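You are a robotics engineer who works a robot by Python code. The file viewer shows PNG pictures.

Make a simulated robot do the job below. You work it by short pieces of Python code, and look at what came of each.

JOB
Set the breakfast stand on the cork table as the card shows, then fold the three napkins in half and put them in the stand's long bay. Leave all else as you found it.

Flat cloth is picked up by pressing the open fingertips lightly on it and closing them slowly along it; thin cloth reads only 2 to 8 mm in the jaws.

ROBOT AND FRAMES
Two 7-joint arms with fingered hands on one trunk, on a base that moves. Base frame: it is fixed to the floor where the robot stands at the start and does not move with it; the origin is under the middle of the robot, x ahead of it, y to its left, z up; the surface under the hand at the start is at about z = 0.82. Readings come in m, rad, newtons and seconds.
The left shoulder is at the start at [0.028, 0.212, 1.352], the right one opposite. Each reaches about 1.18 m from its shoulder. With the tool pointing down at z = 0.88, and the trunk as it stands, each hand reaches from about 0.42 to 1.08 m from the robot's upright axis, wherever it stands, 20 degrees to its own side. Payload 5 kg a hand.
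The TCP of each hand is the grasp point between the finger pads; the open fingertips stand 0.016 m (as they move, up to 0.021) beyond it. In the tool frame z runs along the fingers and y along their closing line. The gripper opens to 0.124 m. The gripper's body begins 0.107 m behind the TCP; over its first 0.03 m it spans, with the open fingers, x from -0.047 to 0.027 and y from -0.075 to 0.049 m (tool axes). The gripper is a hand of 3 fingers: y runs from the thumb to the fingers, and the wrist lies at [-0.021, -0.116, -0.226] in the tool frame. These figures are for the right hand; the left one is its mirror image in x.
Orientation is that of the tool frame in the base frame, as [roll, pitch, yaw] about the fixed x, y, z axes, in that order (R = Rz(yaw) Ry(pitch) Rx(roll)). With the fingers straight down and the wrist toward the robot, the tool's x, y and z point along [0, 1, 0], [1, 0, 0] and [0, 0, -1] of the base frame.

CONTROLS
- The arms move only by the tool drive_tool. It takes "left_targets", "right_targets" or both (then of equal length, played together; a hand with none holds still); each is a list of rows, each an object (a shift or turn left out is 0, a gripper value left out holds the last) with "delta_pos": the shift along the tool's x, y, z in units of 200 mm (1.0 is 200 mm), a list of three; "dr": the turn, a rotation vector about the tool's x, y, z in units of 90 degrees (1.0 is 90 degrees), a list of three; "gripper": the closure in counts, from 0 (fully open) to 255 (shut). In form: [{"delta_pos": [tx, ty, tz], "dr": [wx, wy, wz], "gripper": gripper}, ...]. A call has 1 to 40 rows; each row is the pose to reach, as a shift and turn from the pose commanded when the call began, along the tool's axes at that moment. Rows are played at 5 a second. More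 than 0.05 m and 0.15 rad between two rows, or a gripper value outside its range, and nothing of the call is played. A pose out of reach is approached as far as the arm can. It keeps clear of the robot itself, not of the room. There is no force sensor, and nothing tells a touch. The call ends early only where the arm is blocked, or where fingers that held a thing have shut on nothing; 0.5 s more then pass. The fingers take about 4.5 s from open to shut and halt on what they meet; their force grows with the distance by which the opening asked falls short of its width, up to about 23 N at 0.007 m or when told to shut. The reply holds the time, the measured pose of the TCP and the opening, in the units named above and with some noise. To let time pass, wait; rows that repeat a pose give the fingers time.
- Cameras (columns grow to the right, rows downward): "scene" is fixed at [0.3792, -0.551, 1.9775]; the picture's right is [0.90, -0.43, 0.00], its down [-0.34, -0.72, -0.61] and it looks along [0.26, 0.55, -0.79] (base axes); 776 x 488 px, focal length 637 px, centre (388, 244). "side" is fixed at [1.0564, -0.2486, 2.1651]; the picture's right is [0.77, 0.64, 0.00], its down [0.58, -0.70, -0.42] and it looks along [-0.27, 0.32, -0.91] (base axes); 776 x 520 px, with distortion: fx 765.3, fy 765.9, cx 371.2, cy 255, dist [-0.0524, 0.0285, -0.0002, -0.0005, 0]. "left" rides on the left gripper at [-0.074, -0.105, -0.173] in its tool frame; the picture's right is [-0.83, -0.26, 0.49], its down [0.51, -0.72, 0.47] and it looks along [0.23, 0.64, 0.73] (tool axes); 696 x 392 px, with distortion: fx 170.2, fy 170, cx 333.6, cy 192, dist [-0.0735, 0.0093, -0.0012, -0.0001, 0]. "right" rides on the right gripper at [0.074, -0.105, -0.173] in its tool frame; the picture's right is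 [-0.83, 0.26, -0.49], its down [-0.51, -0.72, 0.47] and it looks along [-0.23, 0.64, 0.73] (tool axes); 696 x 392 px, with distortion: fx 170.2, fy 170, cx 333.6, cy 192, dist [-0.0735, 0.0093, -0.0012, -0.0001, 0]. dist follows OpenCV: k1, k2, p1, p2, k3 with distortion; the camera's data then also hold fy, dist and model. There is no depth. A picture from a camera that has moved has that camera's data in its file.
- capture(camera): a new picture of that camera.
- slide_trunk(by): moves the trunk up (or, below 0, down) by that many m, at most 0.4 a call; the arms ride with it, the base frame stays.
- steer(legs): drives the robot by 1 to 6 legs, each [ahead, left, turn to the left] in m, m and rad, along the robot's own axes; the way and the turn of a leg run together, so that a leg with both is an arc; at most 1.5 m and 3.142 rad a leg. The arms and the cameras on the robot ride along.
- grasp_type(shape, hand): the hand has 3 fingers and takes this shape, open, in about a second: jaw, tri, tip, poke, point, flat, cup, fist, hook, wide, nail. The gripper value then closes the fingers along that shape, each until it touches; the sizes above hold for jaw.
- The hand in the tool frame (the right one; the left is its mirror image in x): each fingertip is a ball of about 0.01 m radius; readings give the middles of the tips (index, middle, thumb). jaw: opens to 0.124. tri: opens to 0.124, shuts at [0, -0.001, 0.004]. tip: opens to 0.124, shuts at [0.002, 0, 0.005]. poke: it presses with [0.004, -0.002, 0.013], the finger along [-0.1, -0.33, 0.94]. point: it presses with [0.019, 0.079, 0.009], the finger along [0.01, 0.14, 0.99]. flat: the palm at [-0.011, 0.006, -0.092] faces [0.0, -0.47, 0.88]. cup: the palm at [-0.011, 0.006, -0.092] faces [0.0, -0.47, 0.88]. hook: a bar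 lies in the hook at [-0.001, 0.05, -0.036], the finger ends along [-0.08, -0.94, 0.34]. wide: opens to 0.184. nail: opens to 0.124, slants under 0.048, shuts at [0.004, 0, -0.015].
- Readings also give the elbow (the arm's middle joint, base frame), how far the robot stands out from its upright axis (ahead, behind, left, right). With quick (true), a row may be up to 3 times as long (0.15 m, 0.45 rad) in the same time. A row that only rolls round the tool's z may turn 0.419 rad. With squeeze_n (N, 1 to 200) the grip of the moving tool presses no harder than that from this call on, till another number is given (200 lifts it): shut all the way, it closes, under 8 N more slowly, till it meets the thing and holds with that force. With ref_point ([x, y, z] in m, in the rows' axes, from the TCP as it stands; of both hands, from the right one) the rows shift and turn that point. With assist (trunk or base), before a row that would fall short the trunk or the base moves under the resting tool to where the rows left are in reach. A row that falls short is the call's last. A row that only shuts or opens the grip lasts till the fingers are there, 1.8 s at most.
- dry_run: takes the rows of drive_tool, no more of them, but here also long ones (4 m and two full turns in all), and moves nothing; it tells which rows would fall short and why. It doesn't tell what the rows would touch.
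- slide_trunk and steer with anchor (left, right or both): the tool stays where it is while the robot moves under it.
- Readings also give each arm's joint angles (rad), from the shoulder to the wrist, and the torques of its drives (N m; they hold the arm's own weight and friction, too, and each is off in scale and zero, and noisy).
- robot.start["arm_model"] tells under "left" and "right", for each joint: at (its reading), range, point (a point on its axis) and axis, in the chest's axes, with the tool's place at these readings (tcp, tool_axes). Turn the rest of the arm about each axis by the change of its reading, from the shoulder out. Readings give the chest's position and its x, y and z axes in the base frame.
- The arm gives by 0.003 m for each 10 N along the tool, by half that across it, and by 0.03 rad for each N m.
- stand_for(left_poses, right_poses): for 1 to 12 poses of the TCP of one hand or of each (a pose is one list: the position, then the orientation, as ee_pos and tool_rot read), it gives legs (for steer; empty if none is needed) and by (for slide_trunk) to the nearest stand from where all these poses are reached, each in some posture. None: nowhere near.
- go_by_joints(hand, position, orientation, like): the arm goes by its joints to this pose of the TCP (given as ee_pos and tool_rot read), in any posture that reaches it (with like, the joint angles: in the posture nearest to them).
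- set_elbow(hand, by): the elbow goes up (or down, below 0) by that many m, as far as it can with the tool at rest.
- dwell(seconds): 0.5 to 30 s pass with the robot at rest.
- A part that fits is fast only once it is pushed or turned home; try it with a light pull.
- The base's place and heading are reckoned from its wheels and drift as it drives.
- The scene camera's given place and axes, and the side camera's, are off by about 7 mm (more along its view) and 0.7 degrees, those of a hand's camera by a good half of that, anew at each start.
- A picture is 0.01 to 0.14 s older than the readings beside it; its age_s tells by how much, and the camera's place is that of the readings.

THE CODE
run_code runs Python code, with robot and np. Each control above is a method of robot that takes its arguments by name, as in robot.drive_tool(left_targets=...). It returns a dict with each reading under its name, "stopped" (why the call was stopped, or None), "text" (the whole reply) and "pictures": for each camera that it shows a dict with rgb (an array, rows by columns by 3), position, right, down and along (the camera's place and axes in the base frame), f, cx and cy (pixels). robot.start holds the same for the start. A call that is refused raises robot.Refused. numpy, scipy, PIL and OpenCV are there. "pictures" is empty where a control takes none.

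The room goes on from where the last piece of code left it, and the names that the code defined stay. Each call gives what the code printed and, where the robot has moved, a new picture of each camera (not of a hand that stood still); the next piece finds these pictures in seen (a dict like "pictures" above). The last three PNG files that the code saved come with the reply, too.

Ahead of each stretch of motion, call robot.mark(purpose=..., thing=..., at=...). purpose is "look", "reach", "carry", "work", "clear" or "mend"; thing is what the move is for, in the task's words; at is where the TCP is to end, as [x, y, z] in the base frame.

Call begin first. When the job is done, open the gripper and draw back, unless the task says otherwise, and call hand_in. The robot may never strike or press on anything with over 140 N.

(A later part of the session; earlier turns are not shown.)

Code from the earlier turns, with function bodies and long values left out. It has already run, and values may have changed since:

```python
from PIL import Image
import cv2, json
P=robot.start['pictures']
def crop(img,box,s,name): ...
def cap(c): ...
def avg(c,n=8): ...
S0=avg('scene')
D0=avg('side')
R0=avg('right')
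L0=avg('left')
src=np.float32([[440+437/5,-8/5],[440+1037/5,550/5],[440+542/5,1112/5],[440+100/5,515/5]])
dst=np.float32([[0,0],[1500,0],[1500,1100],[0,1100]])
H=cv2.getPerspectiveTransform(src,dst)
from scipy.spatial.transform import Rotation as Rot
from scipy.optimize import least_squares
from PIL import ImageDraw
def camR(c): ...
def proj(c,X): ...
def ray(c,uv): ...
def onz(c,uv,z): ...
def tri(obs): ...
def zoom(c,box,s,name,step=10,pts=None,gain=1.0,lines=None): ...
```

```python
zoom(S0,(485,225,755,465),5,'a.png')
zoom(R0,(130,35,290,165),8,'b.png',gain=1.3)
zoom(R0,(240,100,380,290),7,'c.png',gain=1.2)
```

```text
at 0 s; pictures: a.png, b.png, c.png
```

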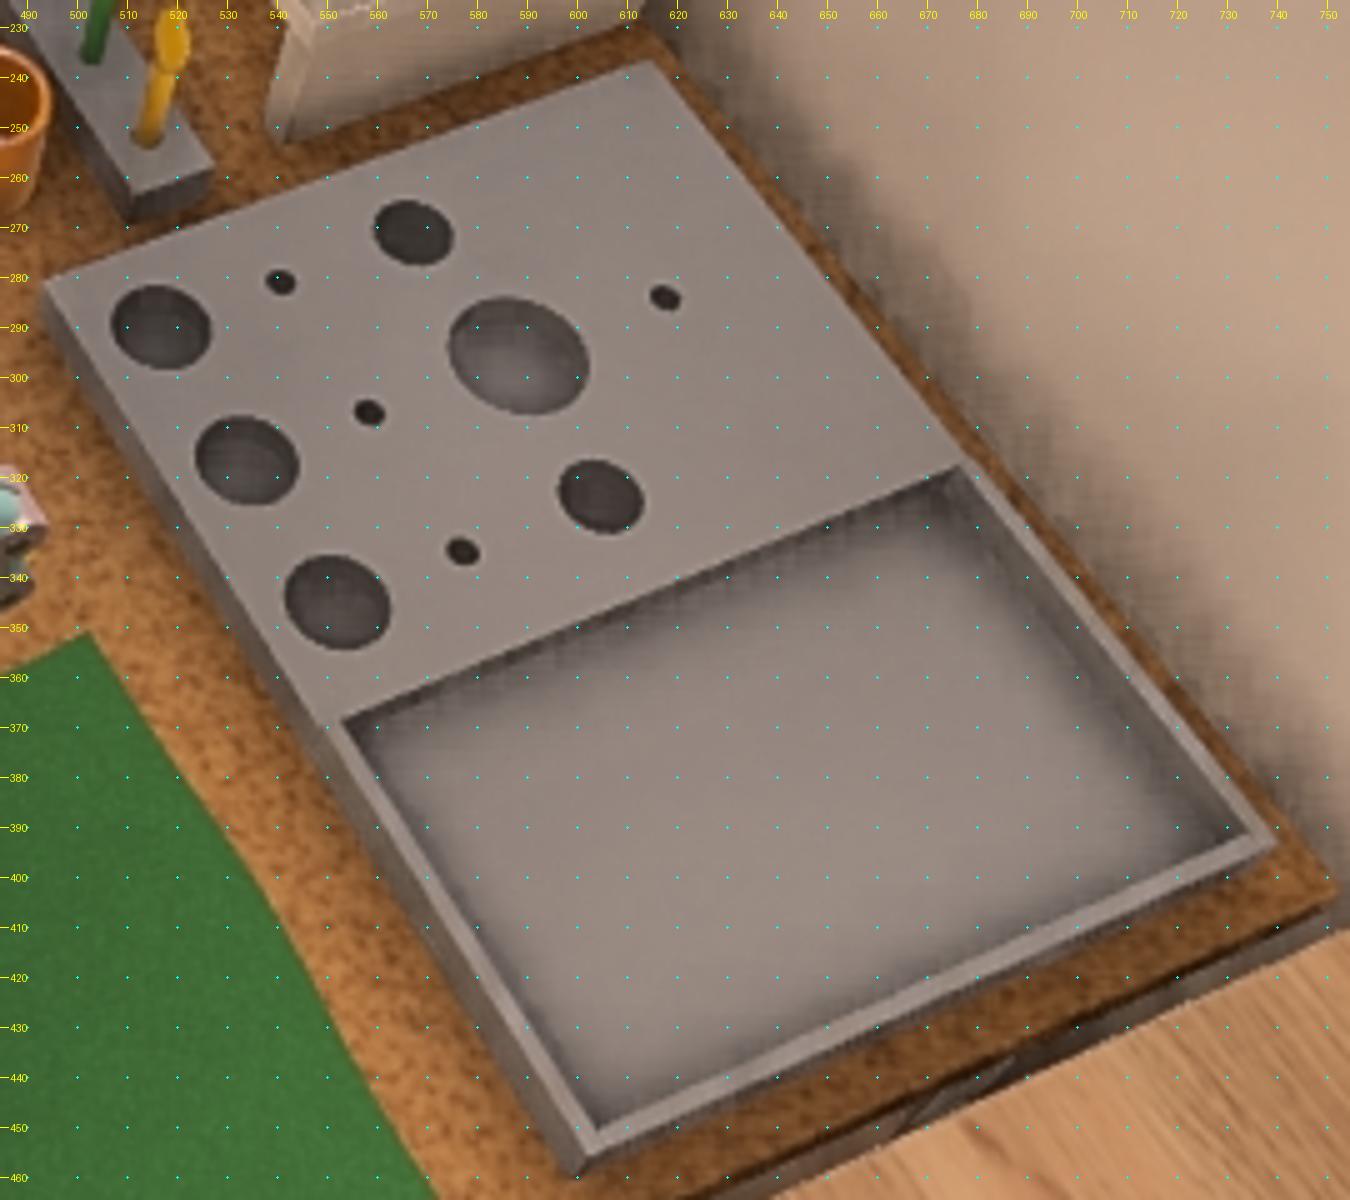

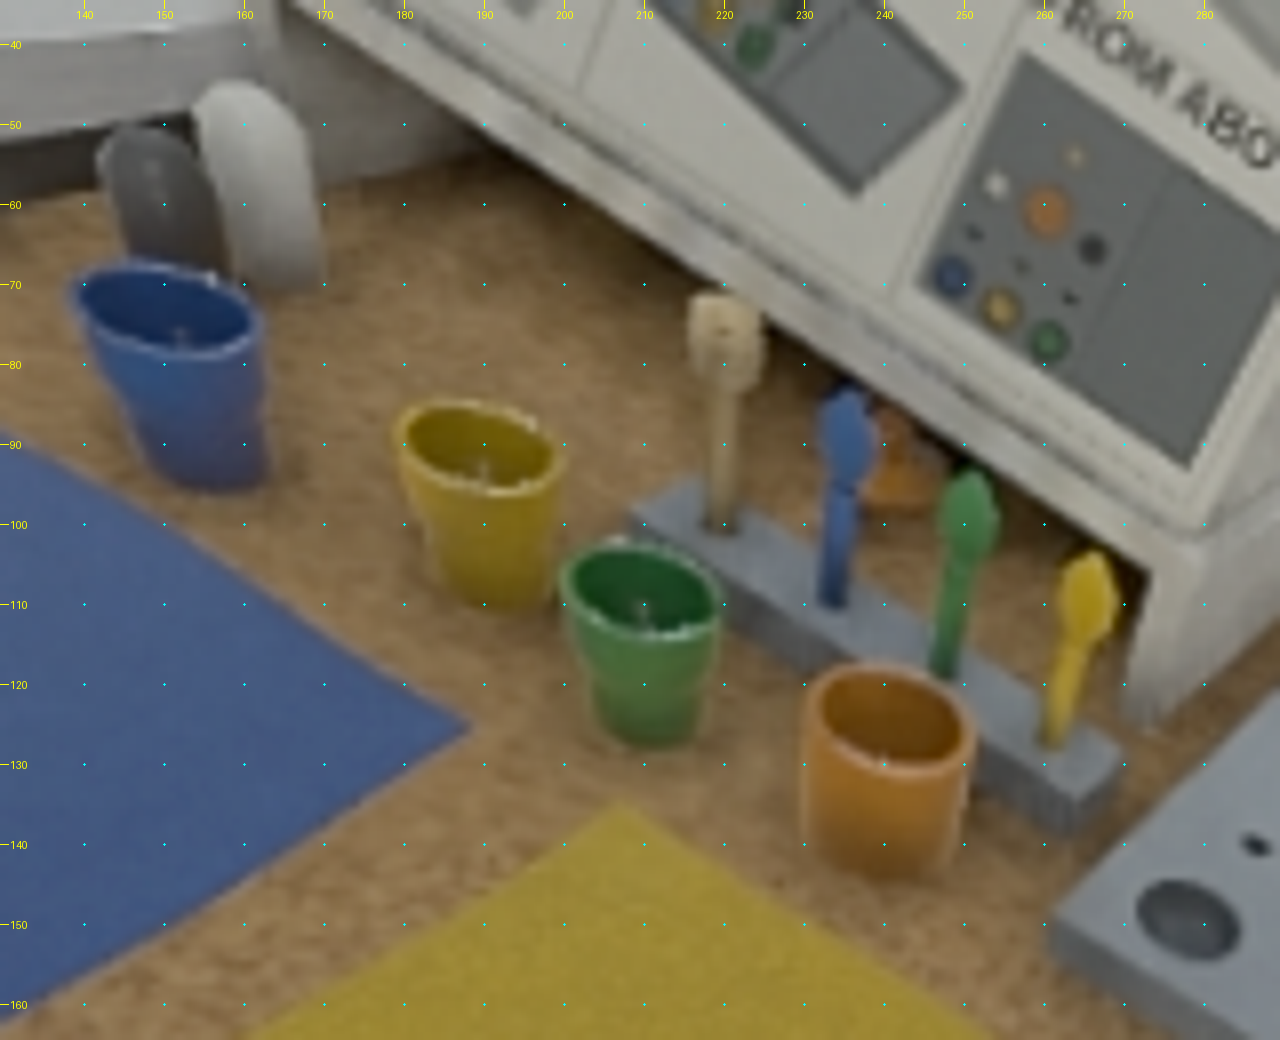

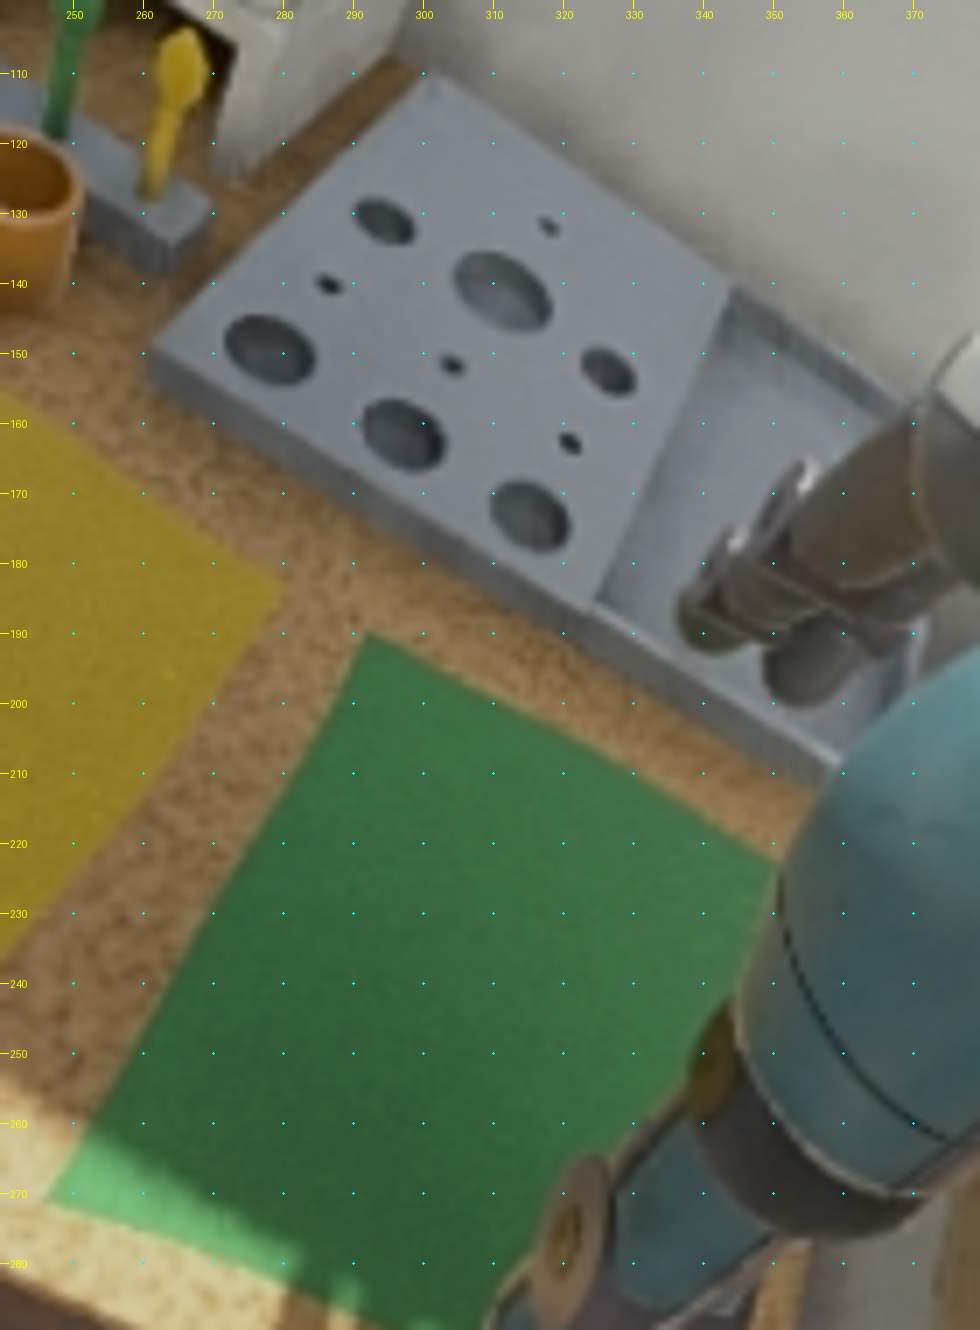

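```python
def poseR(rpy): return Rot.from_euler('xyz',rpy).as_matrix()
st=robot.start
tips=[]
for h in ['left','right']:
    R=poseR(st[h+'_tool_rot']); p=np.array(st[h+'_ee_pos'])
    tips+= [p+R@np.array(t) for t in st[h+'_fingertips']]
tips=np.array(tips); print(tips); print(proj(S0,tips),proj(D0,tips))
zoom(S0,(190,70,520,380),4,'a.png',step=20,pts=proj(S0,tips))
zoom(D0,(90,130,540,520),3,'b.png',step=20,pts=proj(D0,tips))
zoom(L0,(300,20,620,260),4,'c.png',step=20)
```

```text
[[ 0.5754  0.3978  1.1081]
 [ 0.5751  0.422   1.1074]
 [ 0.4316  0.4068  1.11  ]
 [ 0.698  -0.1566  1.0813]
 [ 0.699  -0.1807  1.081 ]
 [ 0.5557 -0.165   1.0835]]
[[273.79   135.082 ]
 [269.7064 127.871 ]
 [201.1929 153.3087]
 [464.0026 342.7308]
 [472.1481 354.9225]
 [384.9313 381.8482]] [[397.4059  88.0214]
 [406.1076  79.3446]
 [336.8892  41.5968]
 [222.3869 382.2578]
 [211.2885 395.2292]
 [150.5204 326.5137]]
at 0 s; pictures: a.png, b.png, c.png
```

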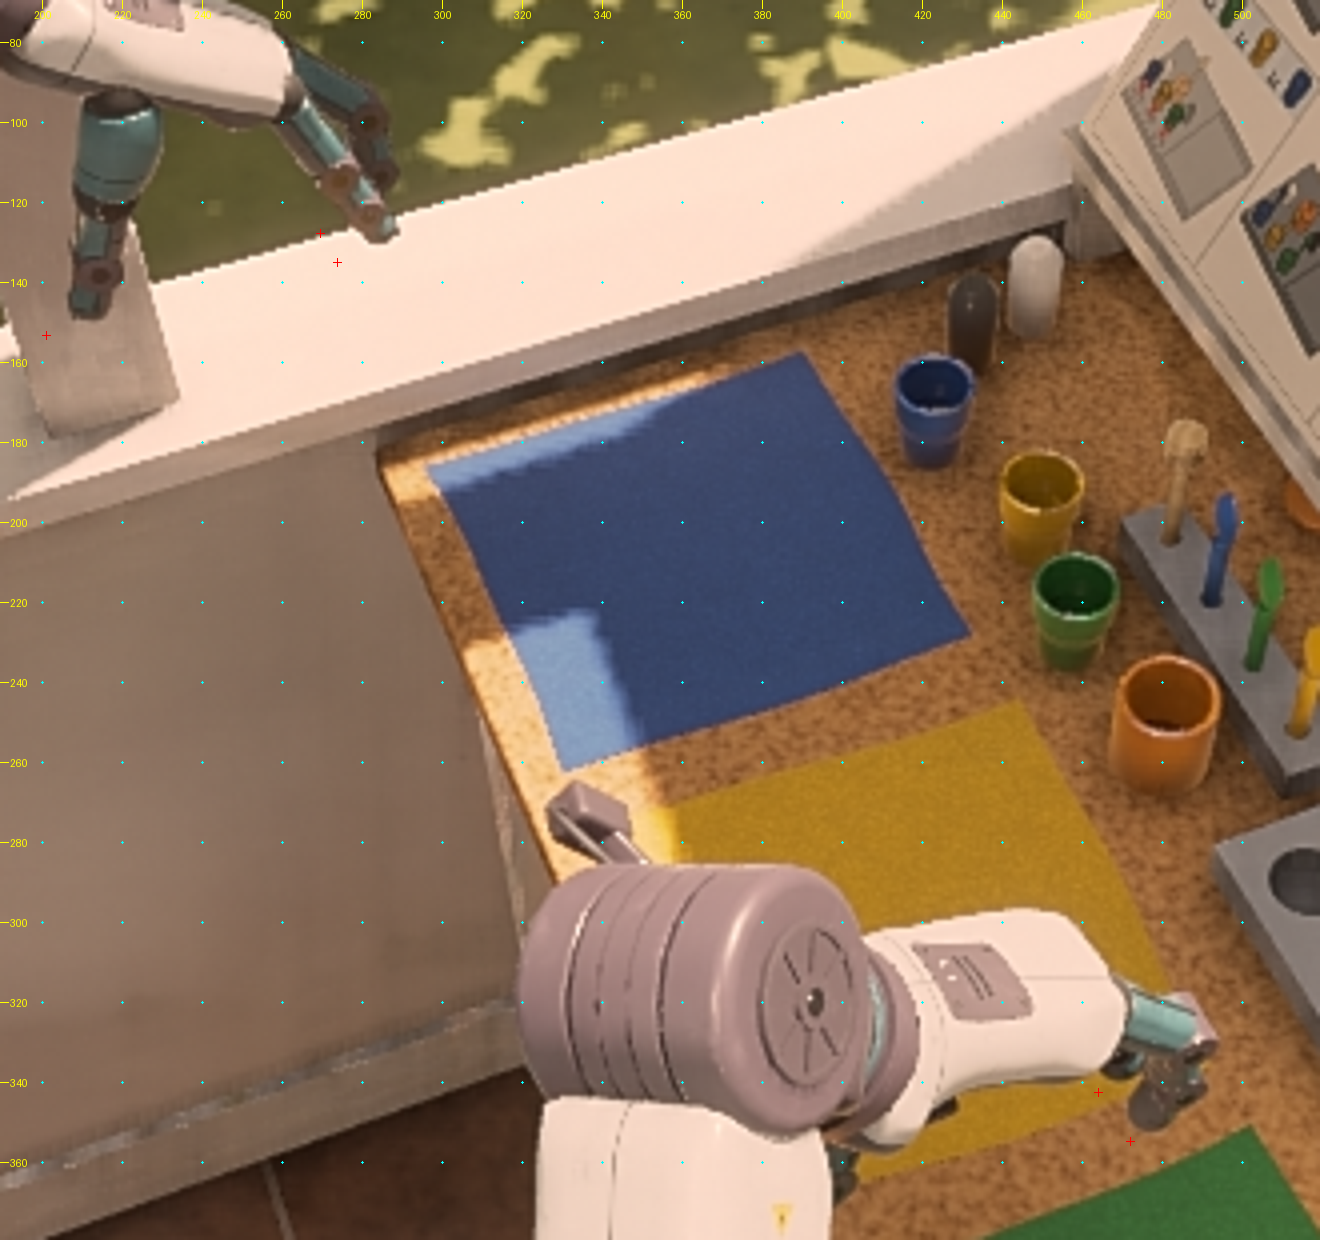

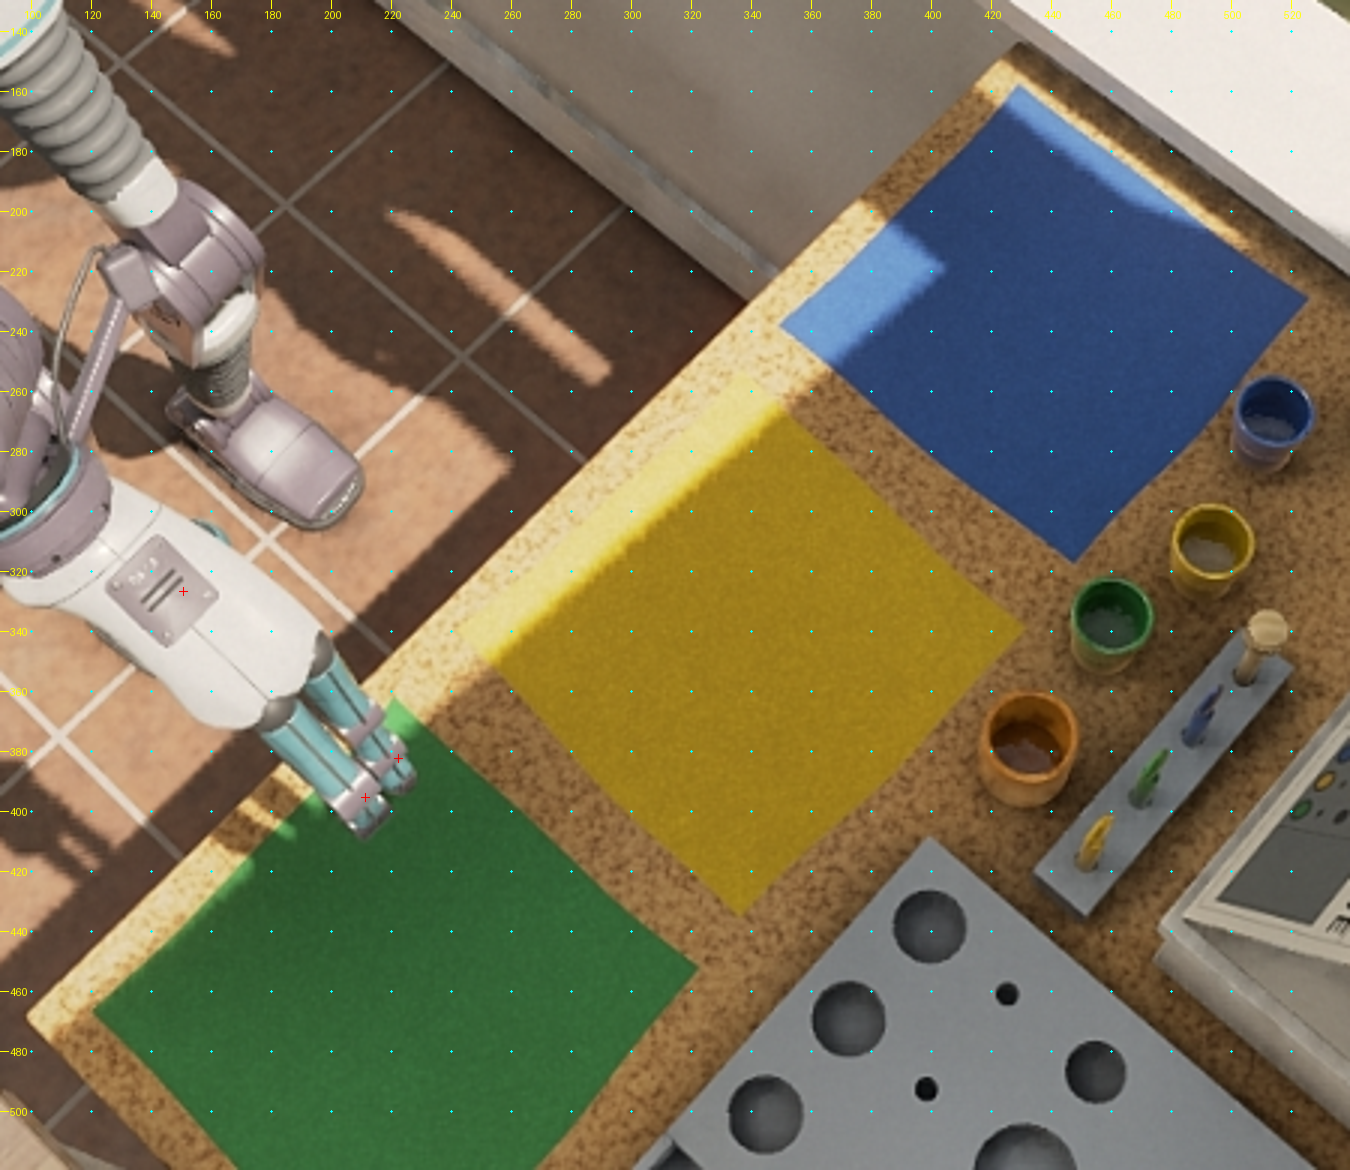

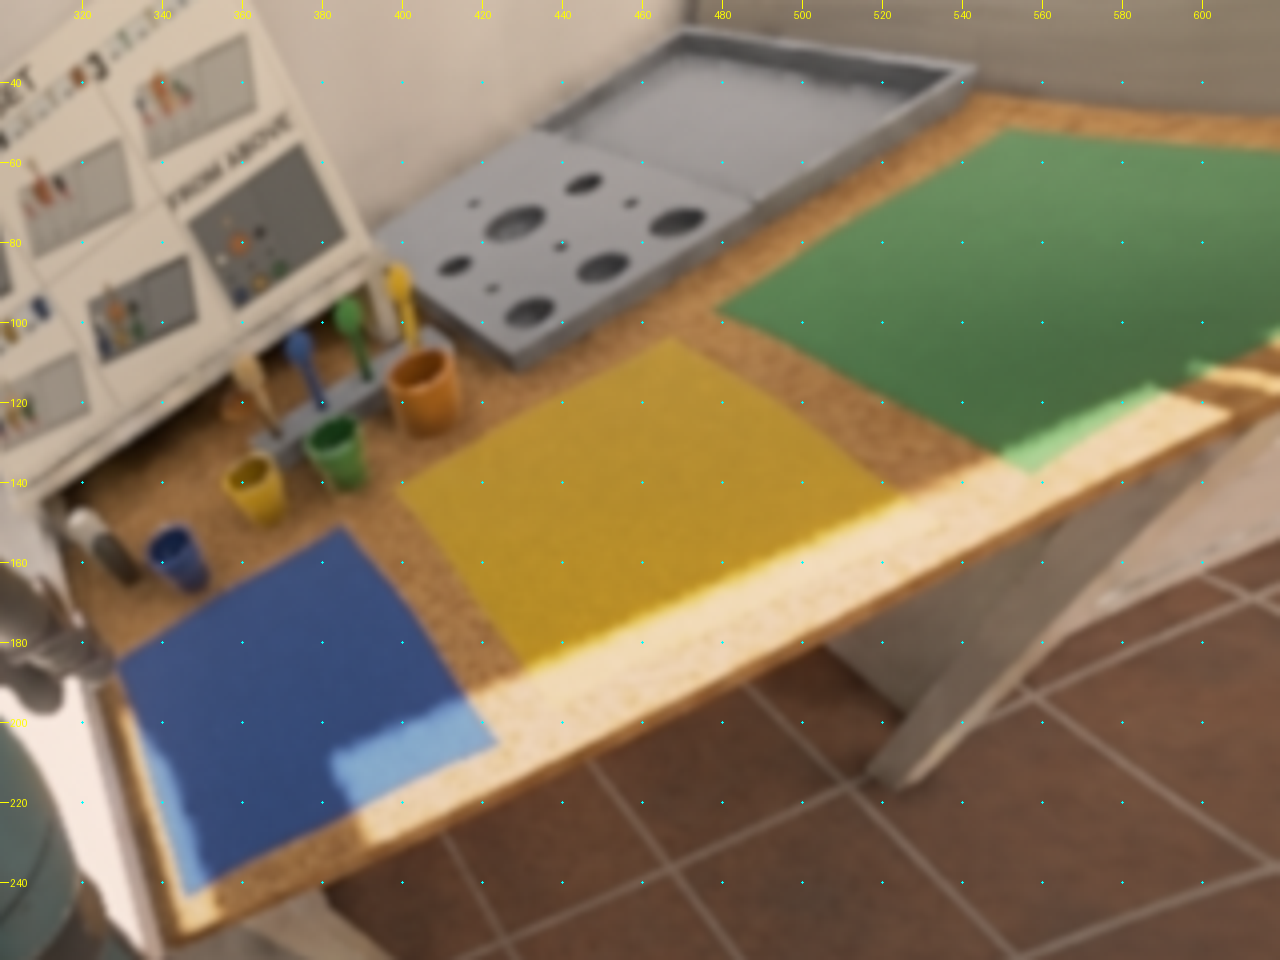

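```python
oS=dict(hB=(516.7,289.9),hY=(533.8,316.6),hG=(552,344.9),sB=(540.6,280.9),sY=(558.3,307),sG=(577,334.8),hS=(567.1,271),hJ=(588.2,295.6),hP=(604.7,323.8),hD=(617.5,284),
 cFL=(493,281),cBL=(614.8,236.2),bFL=(552.6,368.4),bBL=(676.6,317.4),cFR=(601.6,455.4),cBR=(739.6,393.6),bFR=(604,450.3),bBR=(733.8,391.5),
 nB_fl=(390,157.2),nB_fr=(432.3,228.3),nB_nr=(330,262.3),nB_nl=(296,185.8),nY_fl=(444.5,244.3),nG_fl=(502.5,350.7),
 rNR=(511,263.6),rFR=(527.3,257.5),rNL=(469.8,200.2),cupB=(423,165.3),cupY=(450,189.8),cupG=(458.5,215.7),jar=(481.6,243.4))
oD=dict(hB=(399.4,438.4),hY=(372.3,469),hG=(344.8,501.1),sB=(425.2,460.9),sY=(398.2,492.5),hS=(454.7,486.9),cFL=(399.3,408.2),bFL=(314,510),
 nB_fl=(525.5,229),nB_fr=(447.5,317.3),nB_nr=(349.3,238),nB_nl=(428.8,157.8),nY_fl=(431.3,338.7),nY_fr=(336.2,435.3),nG_fl=(322.5,452),nG_nl=(220.5,362),nG_nr=(120.5,467),
 rNR=(434,420),rFR=(451.5,434.8),rFL=(520.6,352.5),cupB=(514.3,266.3),cupY=(493.8,310),cupG=(460.3,334.6),jar=(433.3,375.3))
oR=dict(hB=(278,149.5),hY=(297.2,161.6),hG=(315.2,173.3),sB=(286.5,140.1),sY=(304.1,151.7),sG=(320.9,162.8),hS=(294.4,131.1),hJ=(311.3,141),hP=(326.4,152.6),hD=(317.9,131.9),
 cFL=(261,148.7),cBL=(301.5,109),bFL=(324.5,185.2),bBL=(344.3,140.5),nB_fr=(188.6,125.5),nY_fl=(207,134.3),nY_fr=(280.7,184.5),nG_fl=(292,189.6),nG_nl=(246,270.5),
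 cupB=(150.3,73),cupY=(189.6,90.3),cupG=(209.6,108),jar=(240.9,124.4))
oL=dict(hB=(431.9,97.7),hY=(450,86.4),hG=(468.8,75),sB=(422.5,91.5),sY=(439.5,81),sG=(457,70.1),hS=(413.1,85.9),hJ=(428.2,75.4),hP=(445.3,65.5),hD=(417.8,70.2),
 nB_fl=(328.5,185.5),nB_fr=(385,150.3),nB_nr=(424,205),nB_nl=(345.5,243.5),nY_fl=(398,141.5),nY_fr=(467.5,103.5),nG_fl=(478,97),nG_nl=(557,138),nG_fr=(551,51.5))
VIEWS=[('scene',S0,oS),('side',D0,oD),('right',R0,oR),('left',L0,oL)]
CAL={k:np.zeros(6) for k in ['scene','side','right','left']}
def adj(c,p):
    R=camR(c); d=dict(c); d['position']=np.array(c['position'])+R.T@p[:3]
    R2=Rot.from_rotvec(p[3:]).as_matrix().T@R
    d['right'],d['down'],d['along']=R2; return d
def group(n):
    if n[0] in 'hs' and len(n)==2 or n in('cFL','cBL','bFL','bBL','cFR','cBR','bFR','bBR'): return 0
    if n[0]=='n' and n[2]=='_': return 1
    if n in('rNR','rFR','rNL','rFL'): return 2
    return None
PT={}
def bundle(views,verbose=True,extra=None):
    names=sorted({n for _,_,o in views for n in o}); cams=list(CAL)
    z0=[.845,.821,.845]; X0=[]
    for n in names:
        if n in PT: X0.append(PT[n]); continue
        ob=[(c,np.array(o[n])) for _,c,o in views if n in o]
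        X0.append(tri(ob)[0] if len(ob)>1 else onz(ob[0][0],ob[0][1],z0[group(n)]))
    nv=len(views)
    x0=np.concatenate([np.concatenate([CAL[k] for k in cams]),z0,np.ravel(X0),np.zeros(6*nv)])
    def unpack(x): return {k:x[6*i:6*i+6] for i,k in enumerate(cams)},x[24:27],x[27:27+3*len(names)].reshape(-1,3),x[27+3*len(names):].reshape(-1,6)
    idx=[[names.index(n) for n in o] for _,_,o in views]; uv=[np.array(list(o.values())) for _,_,o in views]
    gi=[(i,group(n)) for i,n in enumerate(names) if group(n) is not None]
    def f(x):
        C,z,X,V=unpack(x); r=[]
        for j,(k,c,o) in enumerate(views):
            r.append((proj(adj(c,C[k]+V[j]),X[idx[j]])-uv[j]).ravel()/0.35)
            s=(0.0012,0.002) if k in('left','right') else (1e-5,1e-5)
            r.append(V[j]/np.repeat(s,3))
        for k in cams:
            s=(0.006,0.012) if k in('scene','side') else (0.004,0.006)
            r.append(C[k]/np.repeat(s,3))
        r.append([(X[i,2]-z[g])/0.0004 for i,g in gi])
        if extra: r.append(extra(C,z,dict(zip(names,X))))
        return np.concatenate(r)
    s=least_squares(f,x0,loss='soft_l1',f_scale=2,x_scale=0.001)
    C,z,X,V=unpack(s.x); CAL.update(C); PT.update(dict(zip(names,X)))
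    if verbose:
        print('z',z); 
        for k in C: print(k,C[k])
        for j,(k,c,o) in enumerate(views):
            e=proj(adj(c,C[k]+V[j]),X[idx[j]])-uv[j]; print(k,'rms',np.sqrt((e**2).mean()).round(2),V[j],[(n,ee.round(1)) for n,ee in zip(o,e) if np.abs(ee).max()>0.9])
    return z
z=bundle(VIEWS)
for n in PT: print(n,PT[n])
cS=adj(S0,CAL['scene']); cD=adj(D0,CAL['side']); cR=adj(R0,CAL['right']); cL=adj(L0,CAL['left'])
zoom(cS,(190,70,520,380),4,'a.png',step=20,pts=proj(cS,tips))
zoom(cD,(180,10,480,420),3,'b.png',step=20,pts=proj(cD,tips))
zoom(cR,(280,130,420,320),6,'c.png',step=20,pts=proj(cR,tips[3:]))
```

```text
z [0.8441 0.8189 0.8419]
scene [-0.0014  0.0035  0.0013 -0.0105 -0.0093 -0.0067]
side [-0.     -0.0058 -0.006   0.0034  0.0064 -0.0019]
right [-0.0043 -0.002   0.0012 -0.0037  0.0022  0.0084]
left [ 0.0037 -0.0026 -0.0007 -0.002  -0.0012 -0.0046]
scene rms 0.12 [-0.  0.  0. -0. -0. -0.] []
side rms 0.18 [-0. -0. -0.  0.  0. -0.] []
right rms 0.21 [-0.0003 -0.0002  0.0001 -0.0004  0.0002  0.0008] [('nY_fr', array([ 0.1, -0.9]))]
left rms 0.21 [ 0.0003 -0.0002 -0.0001 -0.0002 -0.0001 -0.0005] []
bBL [ 1.1845 -0.1925  0.8441]
bBR [ 1.1757 -0.3658  0.8441]
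bFL [ 0.8906 -0.1833  0.8445]
bFR [ 0.8862 -0.3559  0.8441]
cBL [1.1981 0.0318 0.8441]
cBR [ 1.1826 -0.3736  0.8441]
cFL [0.8901 0.0415 0.844 ]
cFR [ 0.8768 -0.3617  0.8441]
cupB [0.8913 0.3807 0.8754]
cupG [0.8943 0.2091 0.8747]
cupY [0.9131 0.2854 0.875 ]
hB [0.9237 0.0008 0.844 ]
hD [ 1.1252 -0.0756  0.8441]
hG [ 0.9192 -0.1395  0.844 ]
hJ [ 1.0518 -0.0735  0.8441]
hP [ 1.0427 -0.1436  0.8441]
hS [ 1.0472 -0.003   0.8441]
hY [ 0.9212 -0.0694  0.8441]
jar [0.903  0.1192 0.8746]
nB_fl [0.8542 0.4891 0.8188]
nB_fr [0.848  0.2402 0.8188]
nB_nl [0.6049 0.4966 0.819 ]
nB_nr [0.5979 0.2487 0.8188]
nG_fl [ 0.8328 -0.0999  0.8189]
nG_fr [ 0.8309 -0.3482  0.8189]
nG_nl [ 0.5819 -0.0967  0.8189]
nG_nr [ 0.5811 -0.3451  0.8189]
nY_fl [0.8514 0.187  0.8191]
nY_fr [ 0.8315 -0.0623  0.8187]
rFL [0.9957 0.2633 0.8419]
rFR [0.9895 0.064  0.842 ]
rNL [0.9562 0.2622 0.8419]
rNR [0.9497 0.065  0.8419]
sB [ 0.9819 -0.001   0.8442]
sG [ 0.9771 -0.1414  0.8441]
sY [ 0.9795 -0.0712  0.8441]
at 0 s; pictures: a.png, b.png, c.png
```

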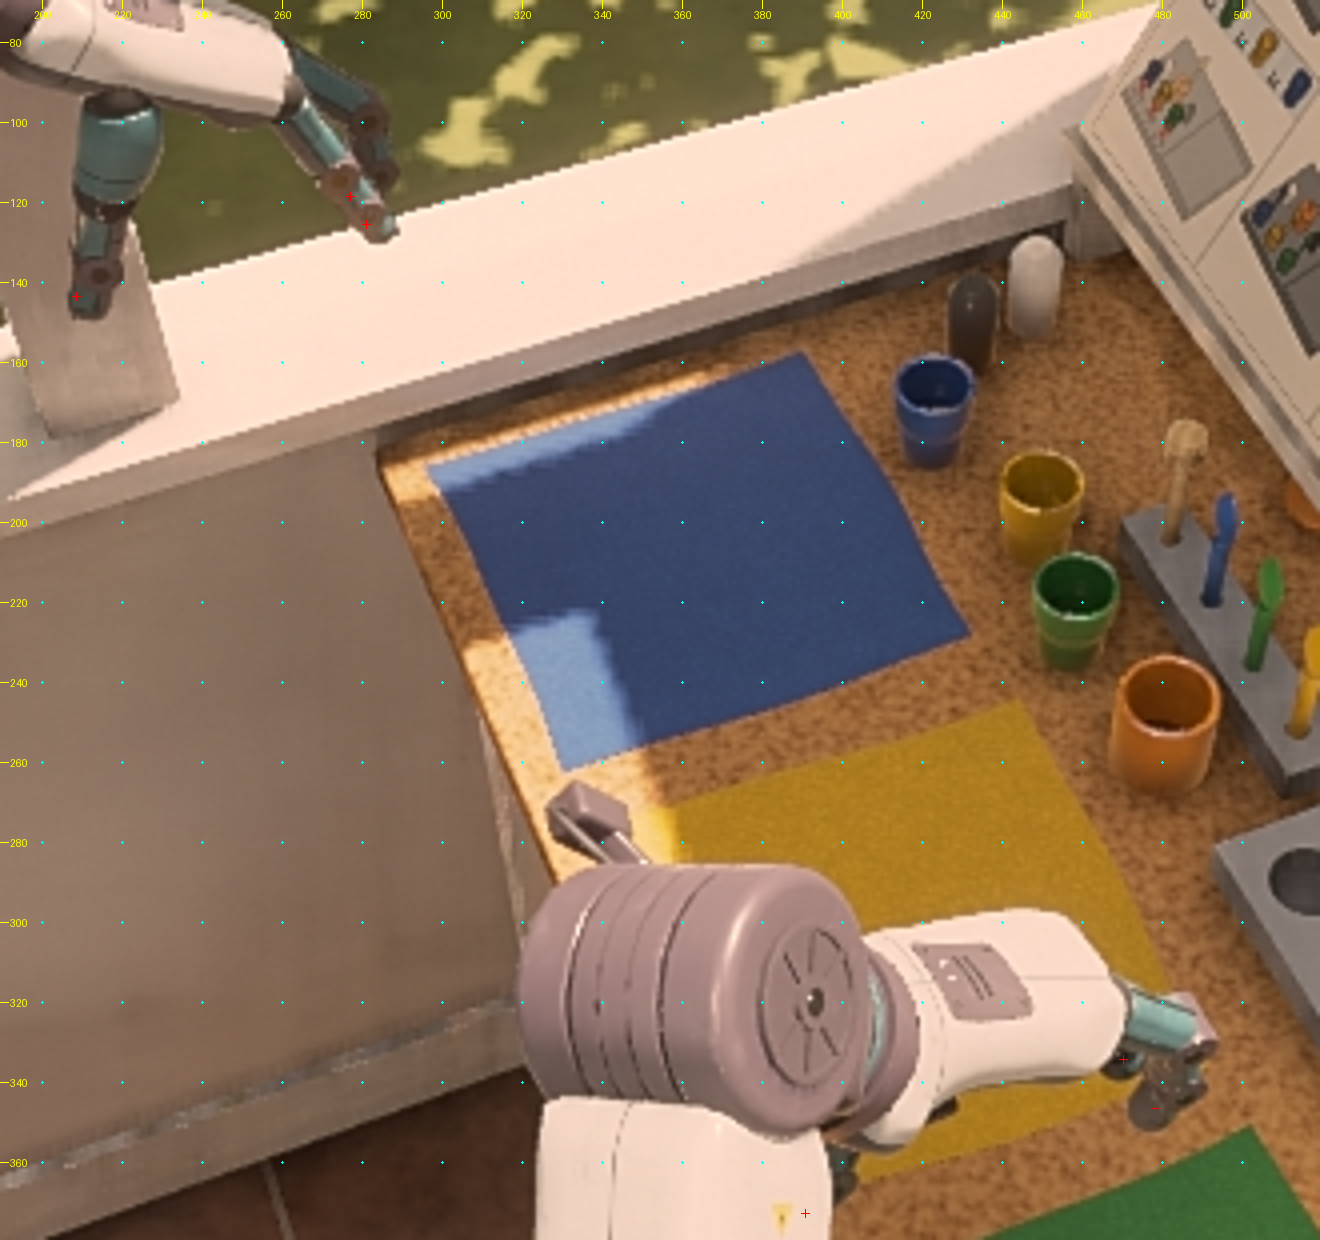

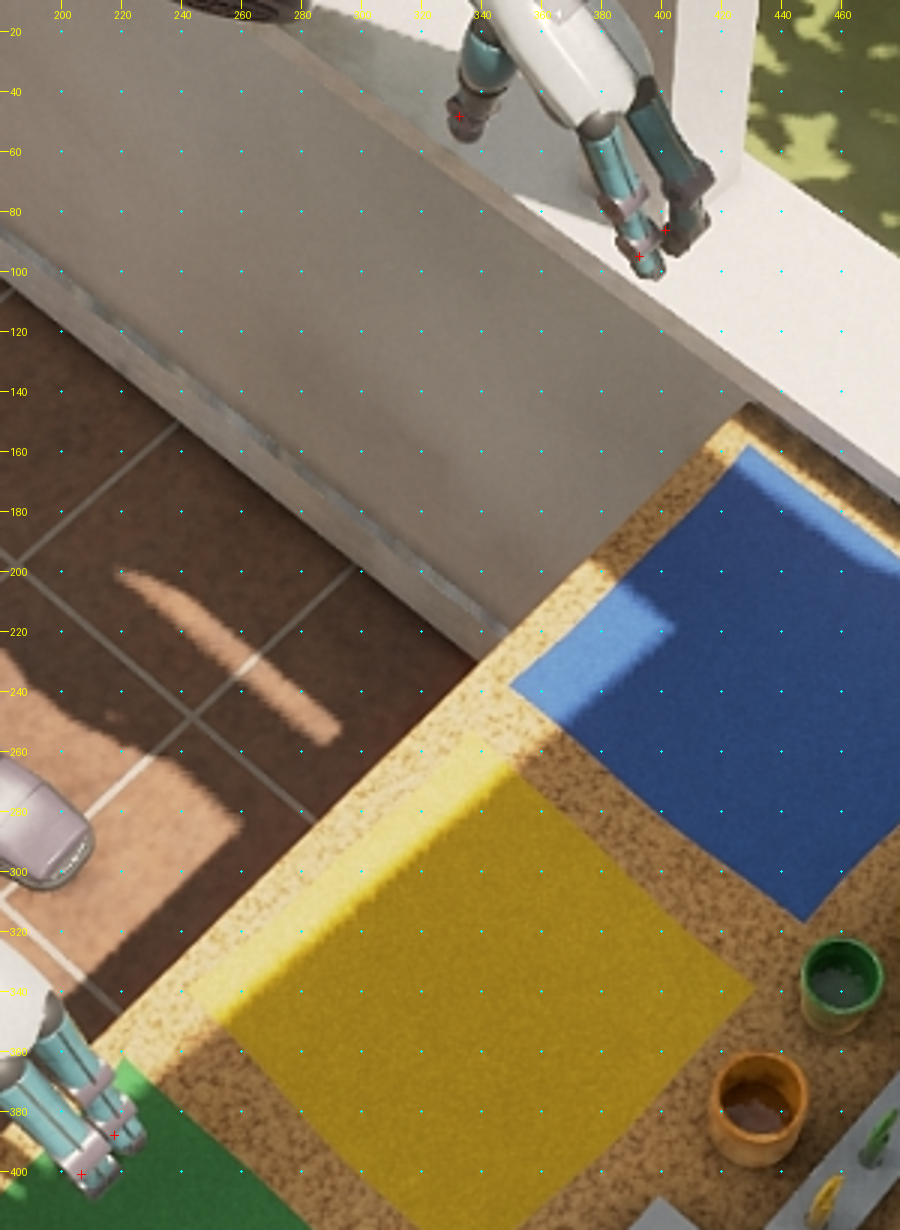

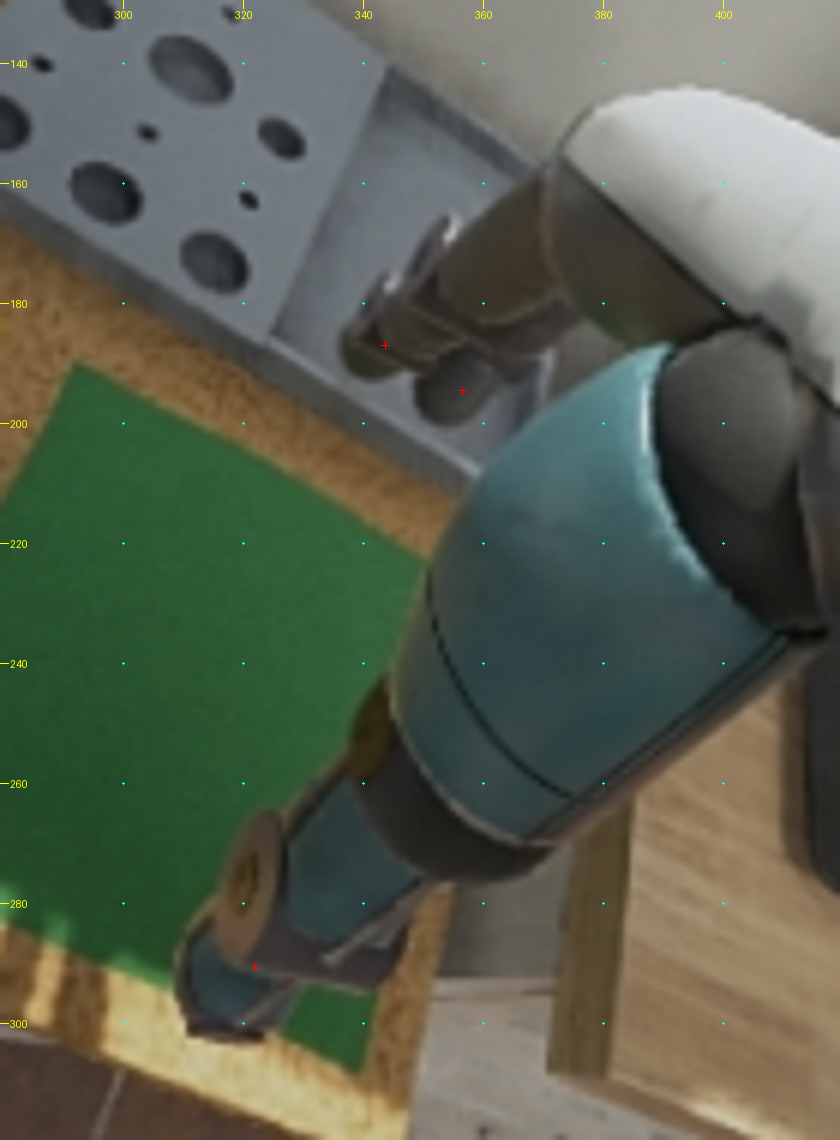

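```python
def T(name,*ob):
    X,r=tri([(c,np.array(u,float)) for c,u in ob]); print(name,X,np.abs(r).max().round(1)); return X
T('pepper dome',(cS,(432.6,144.4)),(cD,(555.7,263.2)),(cR,(147.5,55.5)))
T('salt dome',(cS,(448.6,134.8)),(cD,(582,274)),(cR,(159.7,50)))
T('dip top',(cS,(486.2,177.8)),(cD,(512,339)),(cR,(219.7,73)))
for n,a,b in [('dip',(482.1,204.3),(504.5,354.3)),('spB',(492.2,219.4),(487.2,374.8)),('spG',(503,235.6),(469.8,395.3)),('spY',(513.9,252.2),(451.7,416.3))]:
    T(n+' hole',(cS,a),(cD,b))
T('spB top',(cS,(496.3,192.7)),(cR,(235.7,83)))
T('spG top',(cS,(507.3,209.2)),(cR,(251,93.5)))
T('spY top',(cS,(519.3,226)),(cR,(266.2,103.3)))
T('shelf top front right',(cS,(546.5,228.5)),(cD,(475.5,438.5)),(cR,(277.5,102.5)))
T('card bottom right',(cS,(548.3,222.8)),(cD,(484,436)),(cR,(279.6,99.5)))
T('card top right',(cS,(647,110)),(cD,(605.7,470.6)),(cR,(331.6,7)))
T('card bottom left',(cS,(460,102.5)),(cD,(626,259.5)),(cR,(158,19)))
T('shelf top back right',(cS,(627,201)),(cR,(304.5,87)))
print('leg foot',onz(cS,(541.5,253.3),.818),onz(cS,(537.5,249),.818),onz(cR,(274,126),.818),onz(cS,(613,229.5),.818))
print('left leg foot',onz(cS,(459.5,135.5),.818),onz(cS,(471,132.5),.818),onz(cR,(190,54),.818))
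print('table',onz(cD,(98.5,468),.818),onz(cD,(429,143.5),.818),onz(cS,(752,402),.818),onz(cS,(284,183),.818))
zoom(cS,(495,170,560,260),12,'a.png',step=5,gain=1.4)
zoom(cR,(215,65,285,135),15,'b.png',step=5,gain=1.8)
zoom(cL,(300,80,420,175),10,'c.png',step=5,gain=1.6)
```

```text
pepper dome [0.9459 0.439  0.8732] 1.4
salt dome [0.9969 0.452  0.8725] 1.0
dip top [0.9743 0.2389 0.9338] 0.4
dip hole [0.9755 0.2407 0.8421] 0.5
spB hole [0.9738 0.1898 0.8431] 0.2
spG hole [0.9722 0.1396 0.8426] 0.3
spY hole [0.9702 0.0892 0.8428] 0.3
spB top [0.9694 0.1874 0.9382] 0.1
spG top [0.9672 0.1378 0.9376] 0.1
spY top [0.9663 0.0885 0.9378] 0.1
shelf top front right [1.0264 0.0694 0.9191] 2.4
card bottom right [1.0348 0.0771 0.9262] 0.9
card top right [1.1858 0.0735 1.1824] 0.4
card bottom left [1.0468 0.4959 0.9258] 1.1
shelf top back right [1.2275 0.0619 0.9181] 0.0
leg foot [1.0381 0.0741 0.818 ] [1.0364 0.088  0.818 ] [1.041  0.0705 0.818 ] [1.225  0.0629 0.818 ]
left leg foot [1.0522 0.4858 0.818 ] [1.0849 0.4832 0.818 ] [1.1377 0.4816 0.818 ]
table [ 0.5527 -0.3712  0.818 ] [0.5824 0.5251 0.818 ] [ 1.2104 -0.3925  0.818 ] [0.5823 0.5186 0.818 ]
at 0 s; pictures: a.png, b.png, c.png
```

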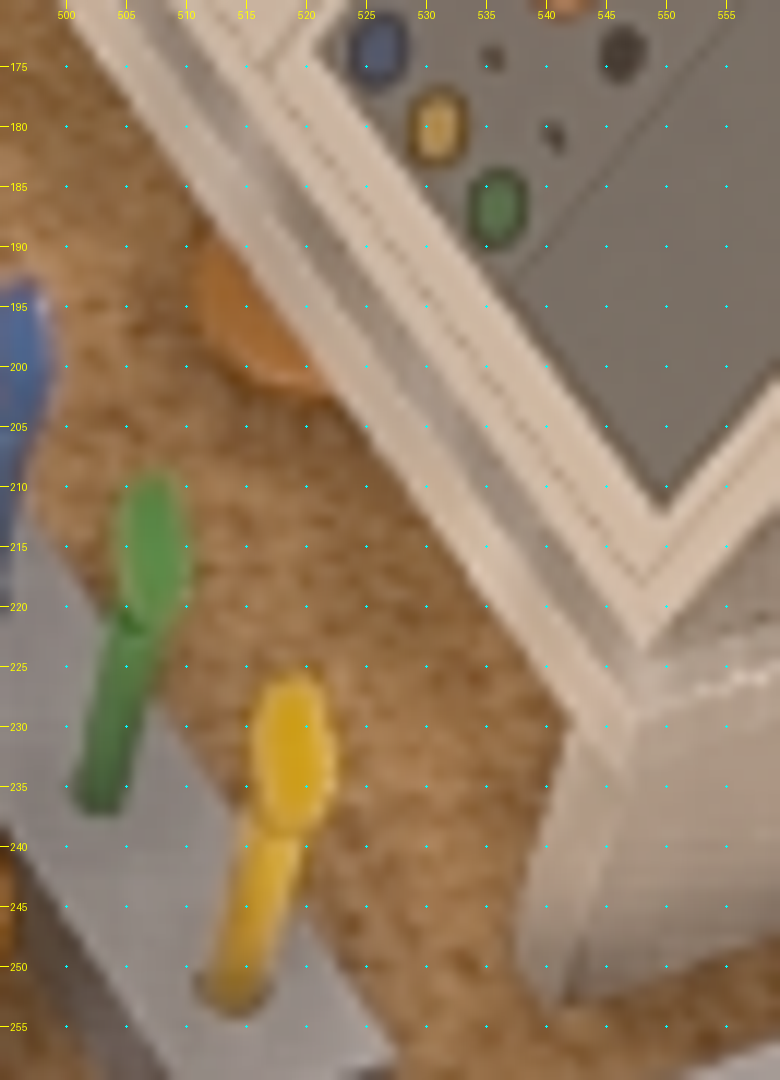

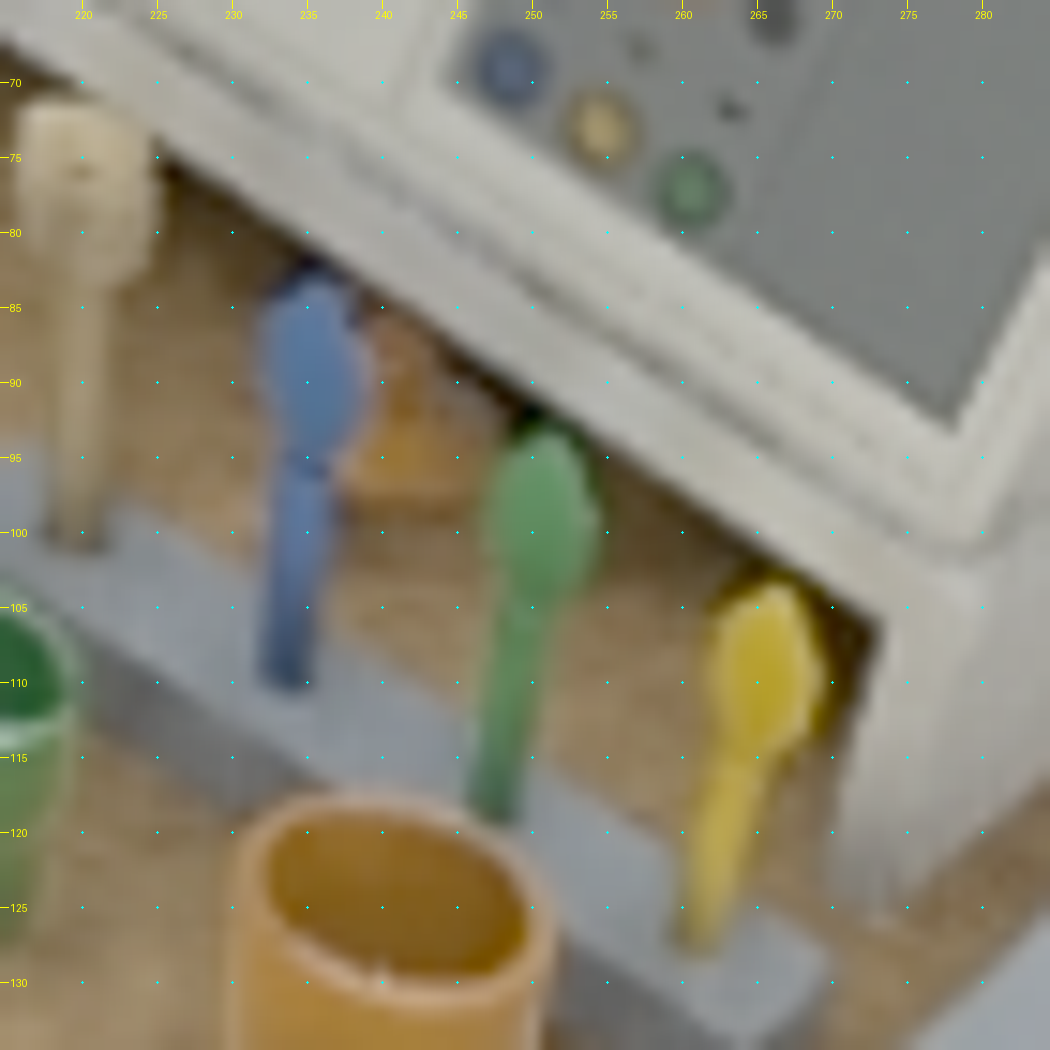

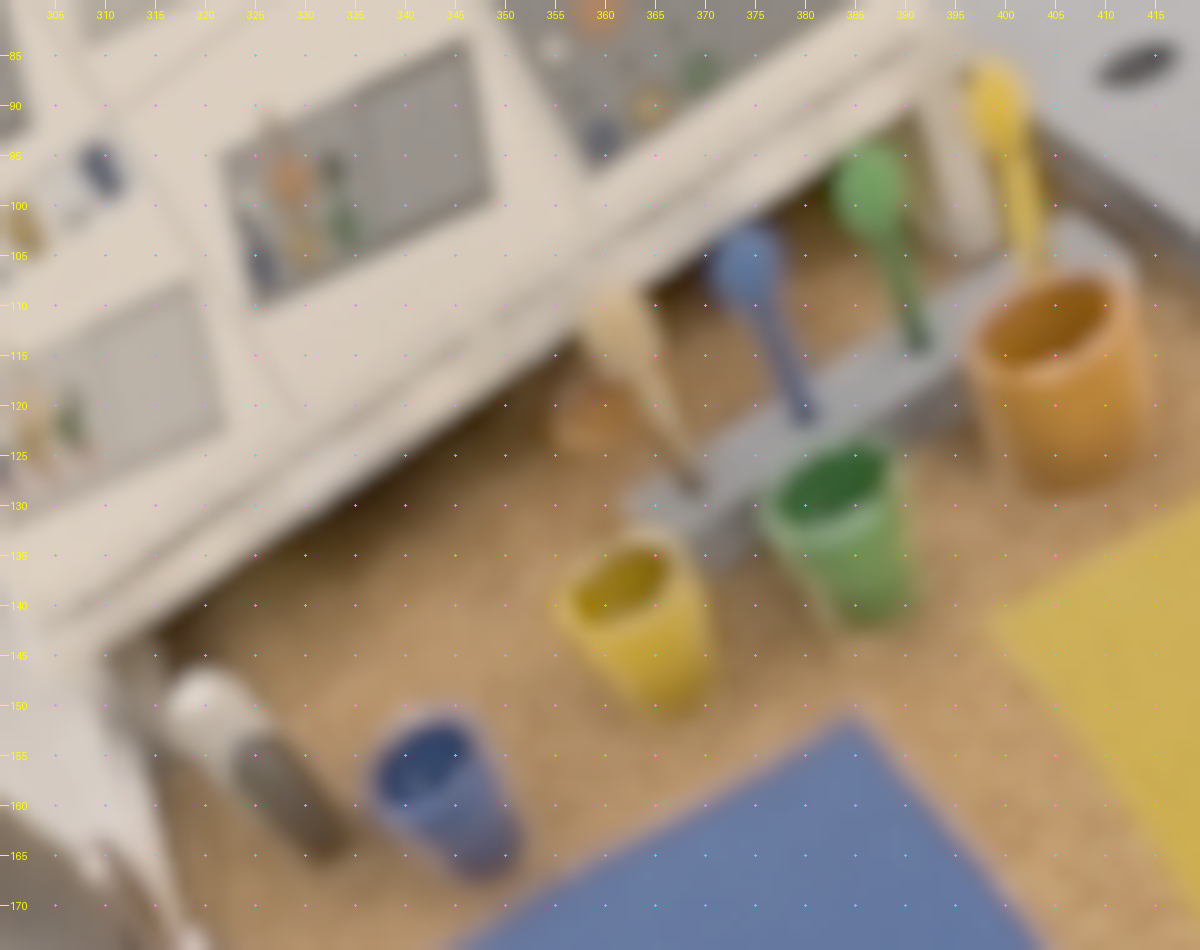

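```python
T('lid knob',(cR,(240.5,89)),(cL,(358.5,119)))
print('lid edge',[onz(cS,u,.825) for u in [(511,194),(514,199.5),(520,202),(512.3,189)]])
print('shelf lower edge', T('a',(cS,(542,229)),(cR,(273.3,106)),(cL,(391,90))))
Image.fromarray(S0['rgb']).resize((1552,976),Image.BICUBIC).save('a.png')
Image.fromarray(D0['rgb']).resize((1552,1040),Image.BICUBIC).save('b.png')
im=np.vstack([R0['rgb'],L0['rgb']]); Image.fromarray(im).resize((1392,1568),Image.BICUBIC).save('c.png')
```

```text
lid knob [1.0965 0.2454 0.8324] 0.8
lid edge [array([1.0641, 0.2503, 0.825 ]), array([1.0615, 0.2323, 0.825 ]), array([1.0703, 0.2196, 0.825 ]), array([1.0753, 0.2628, 0.825 ])]
a [1.0337 0.0904 0.8925] 0.9
shelf lower edge [1.0337 0.0904 0.8925]
at 0 s; pictures: a.png, b.png, c.png
```

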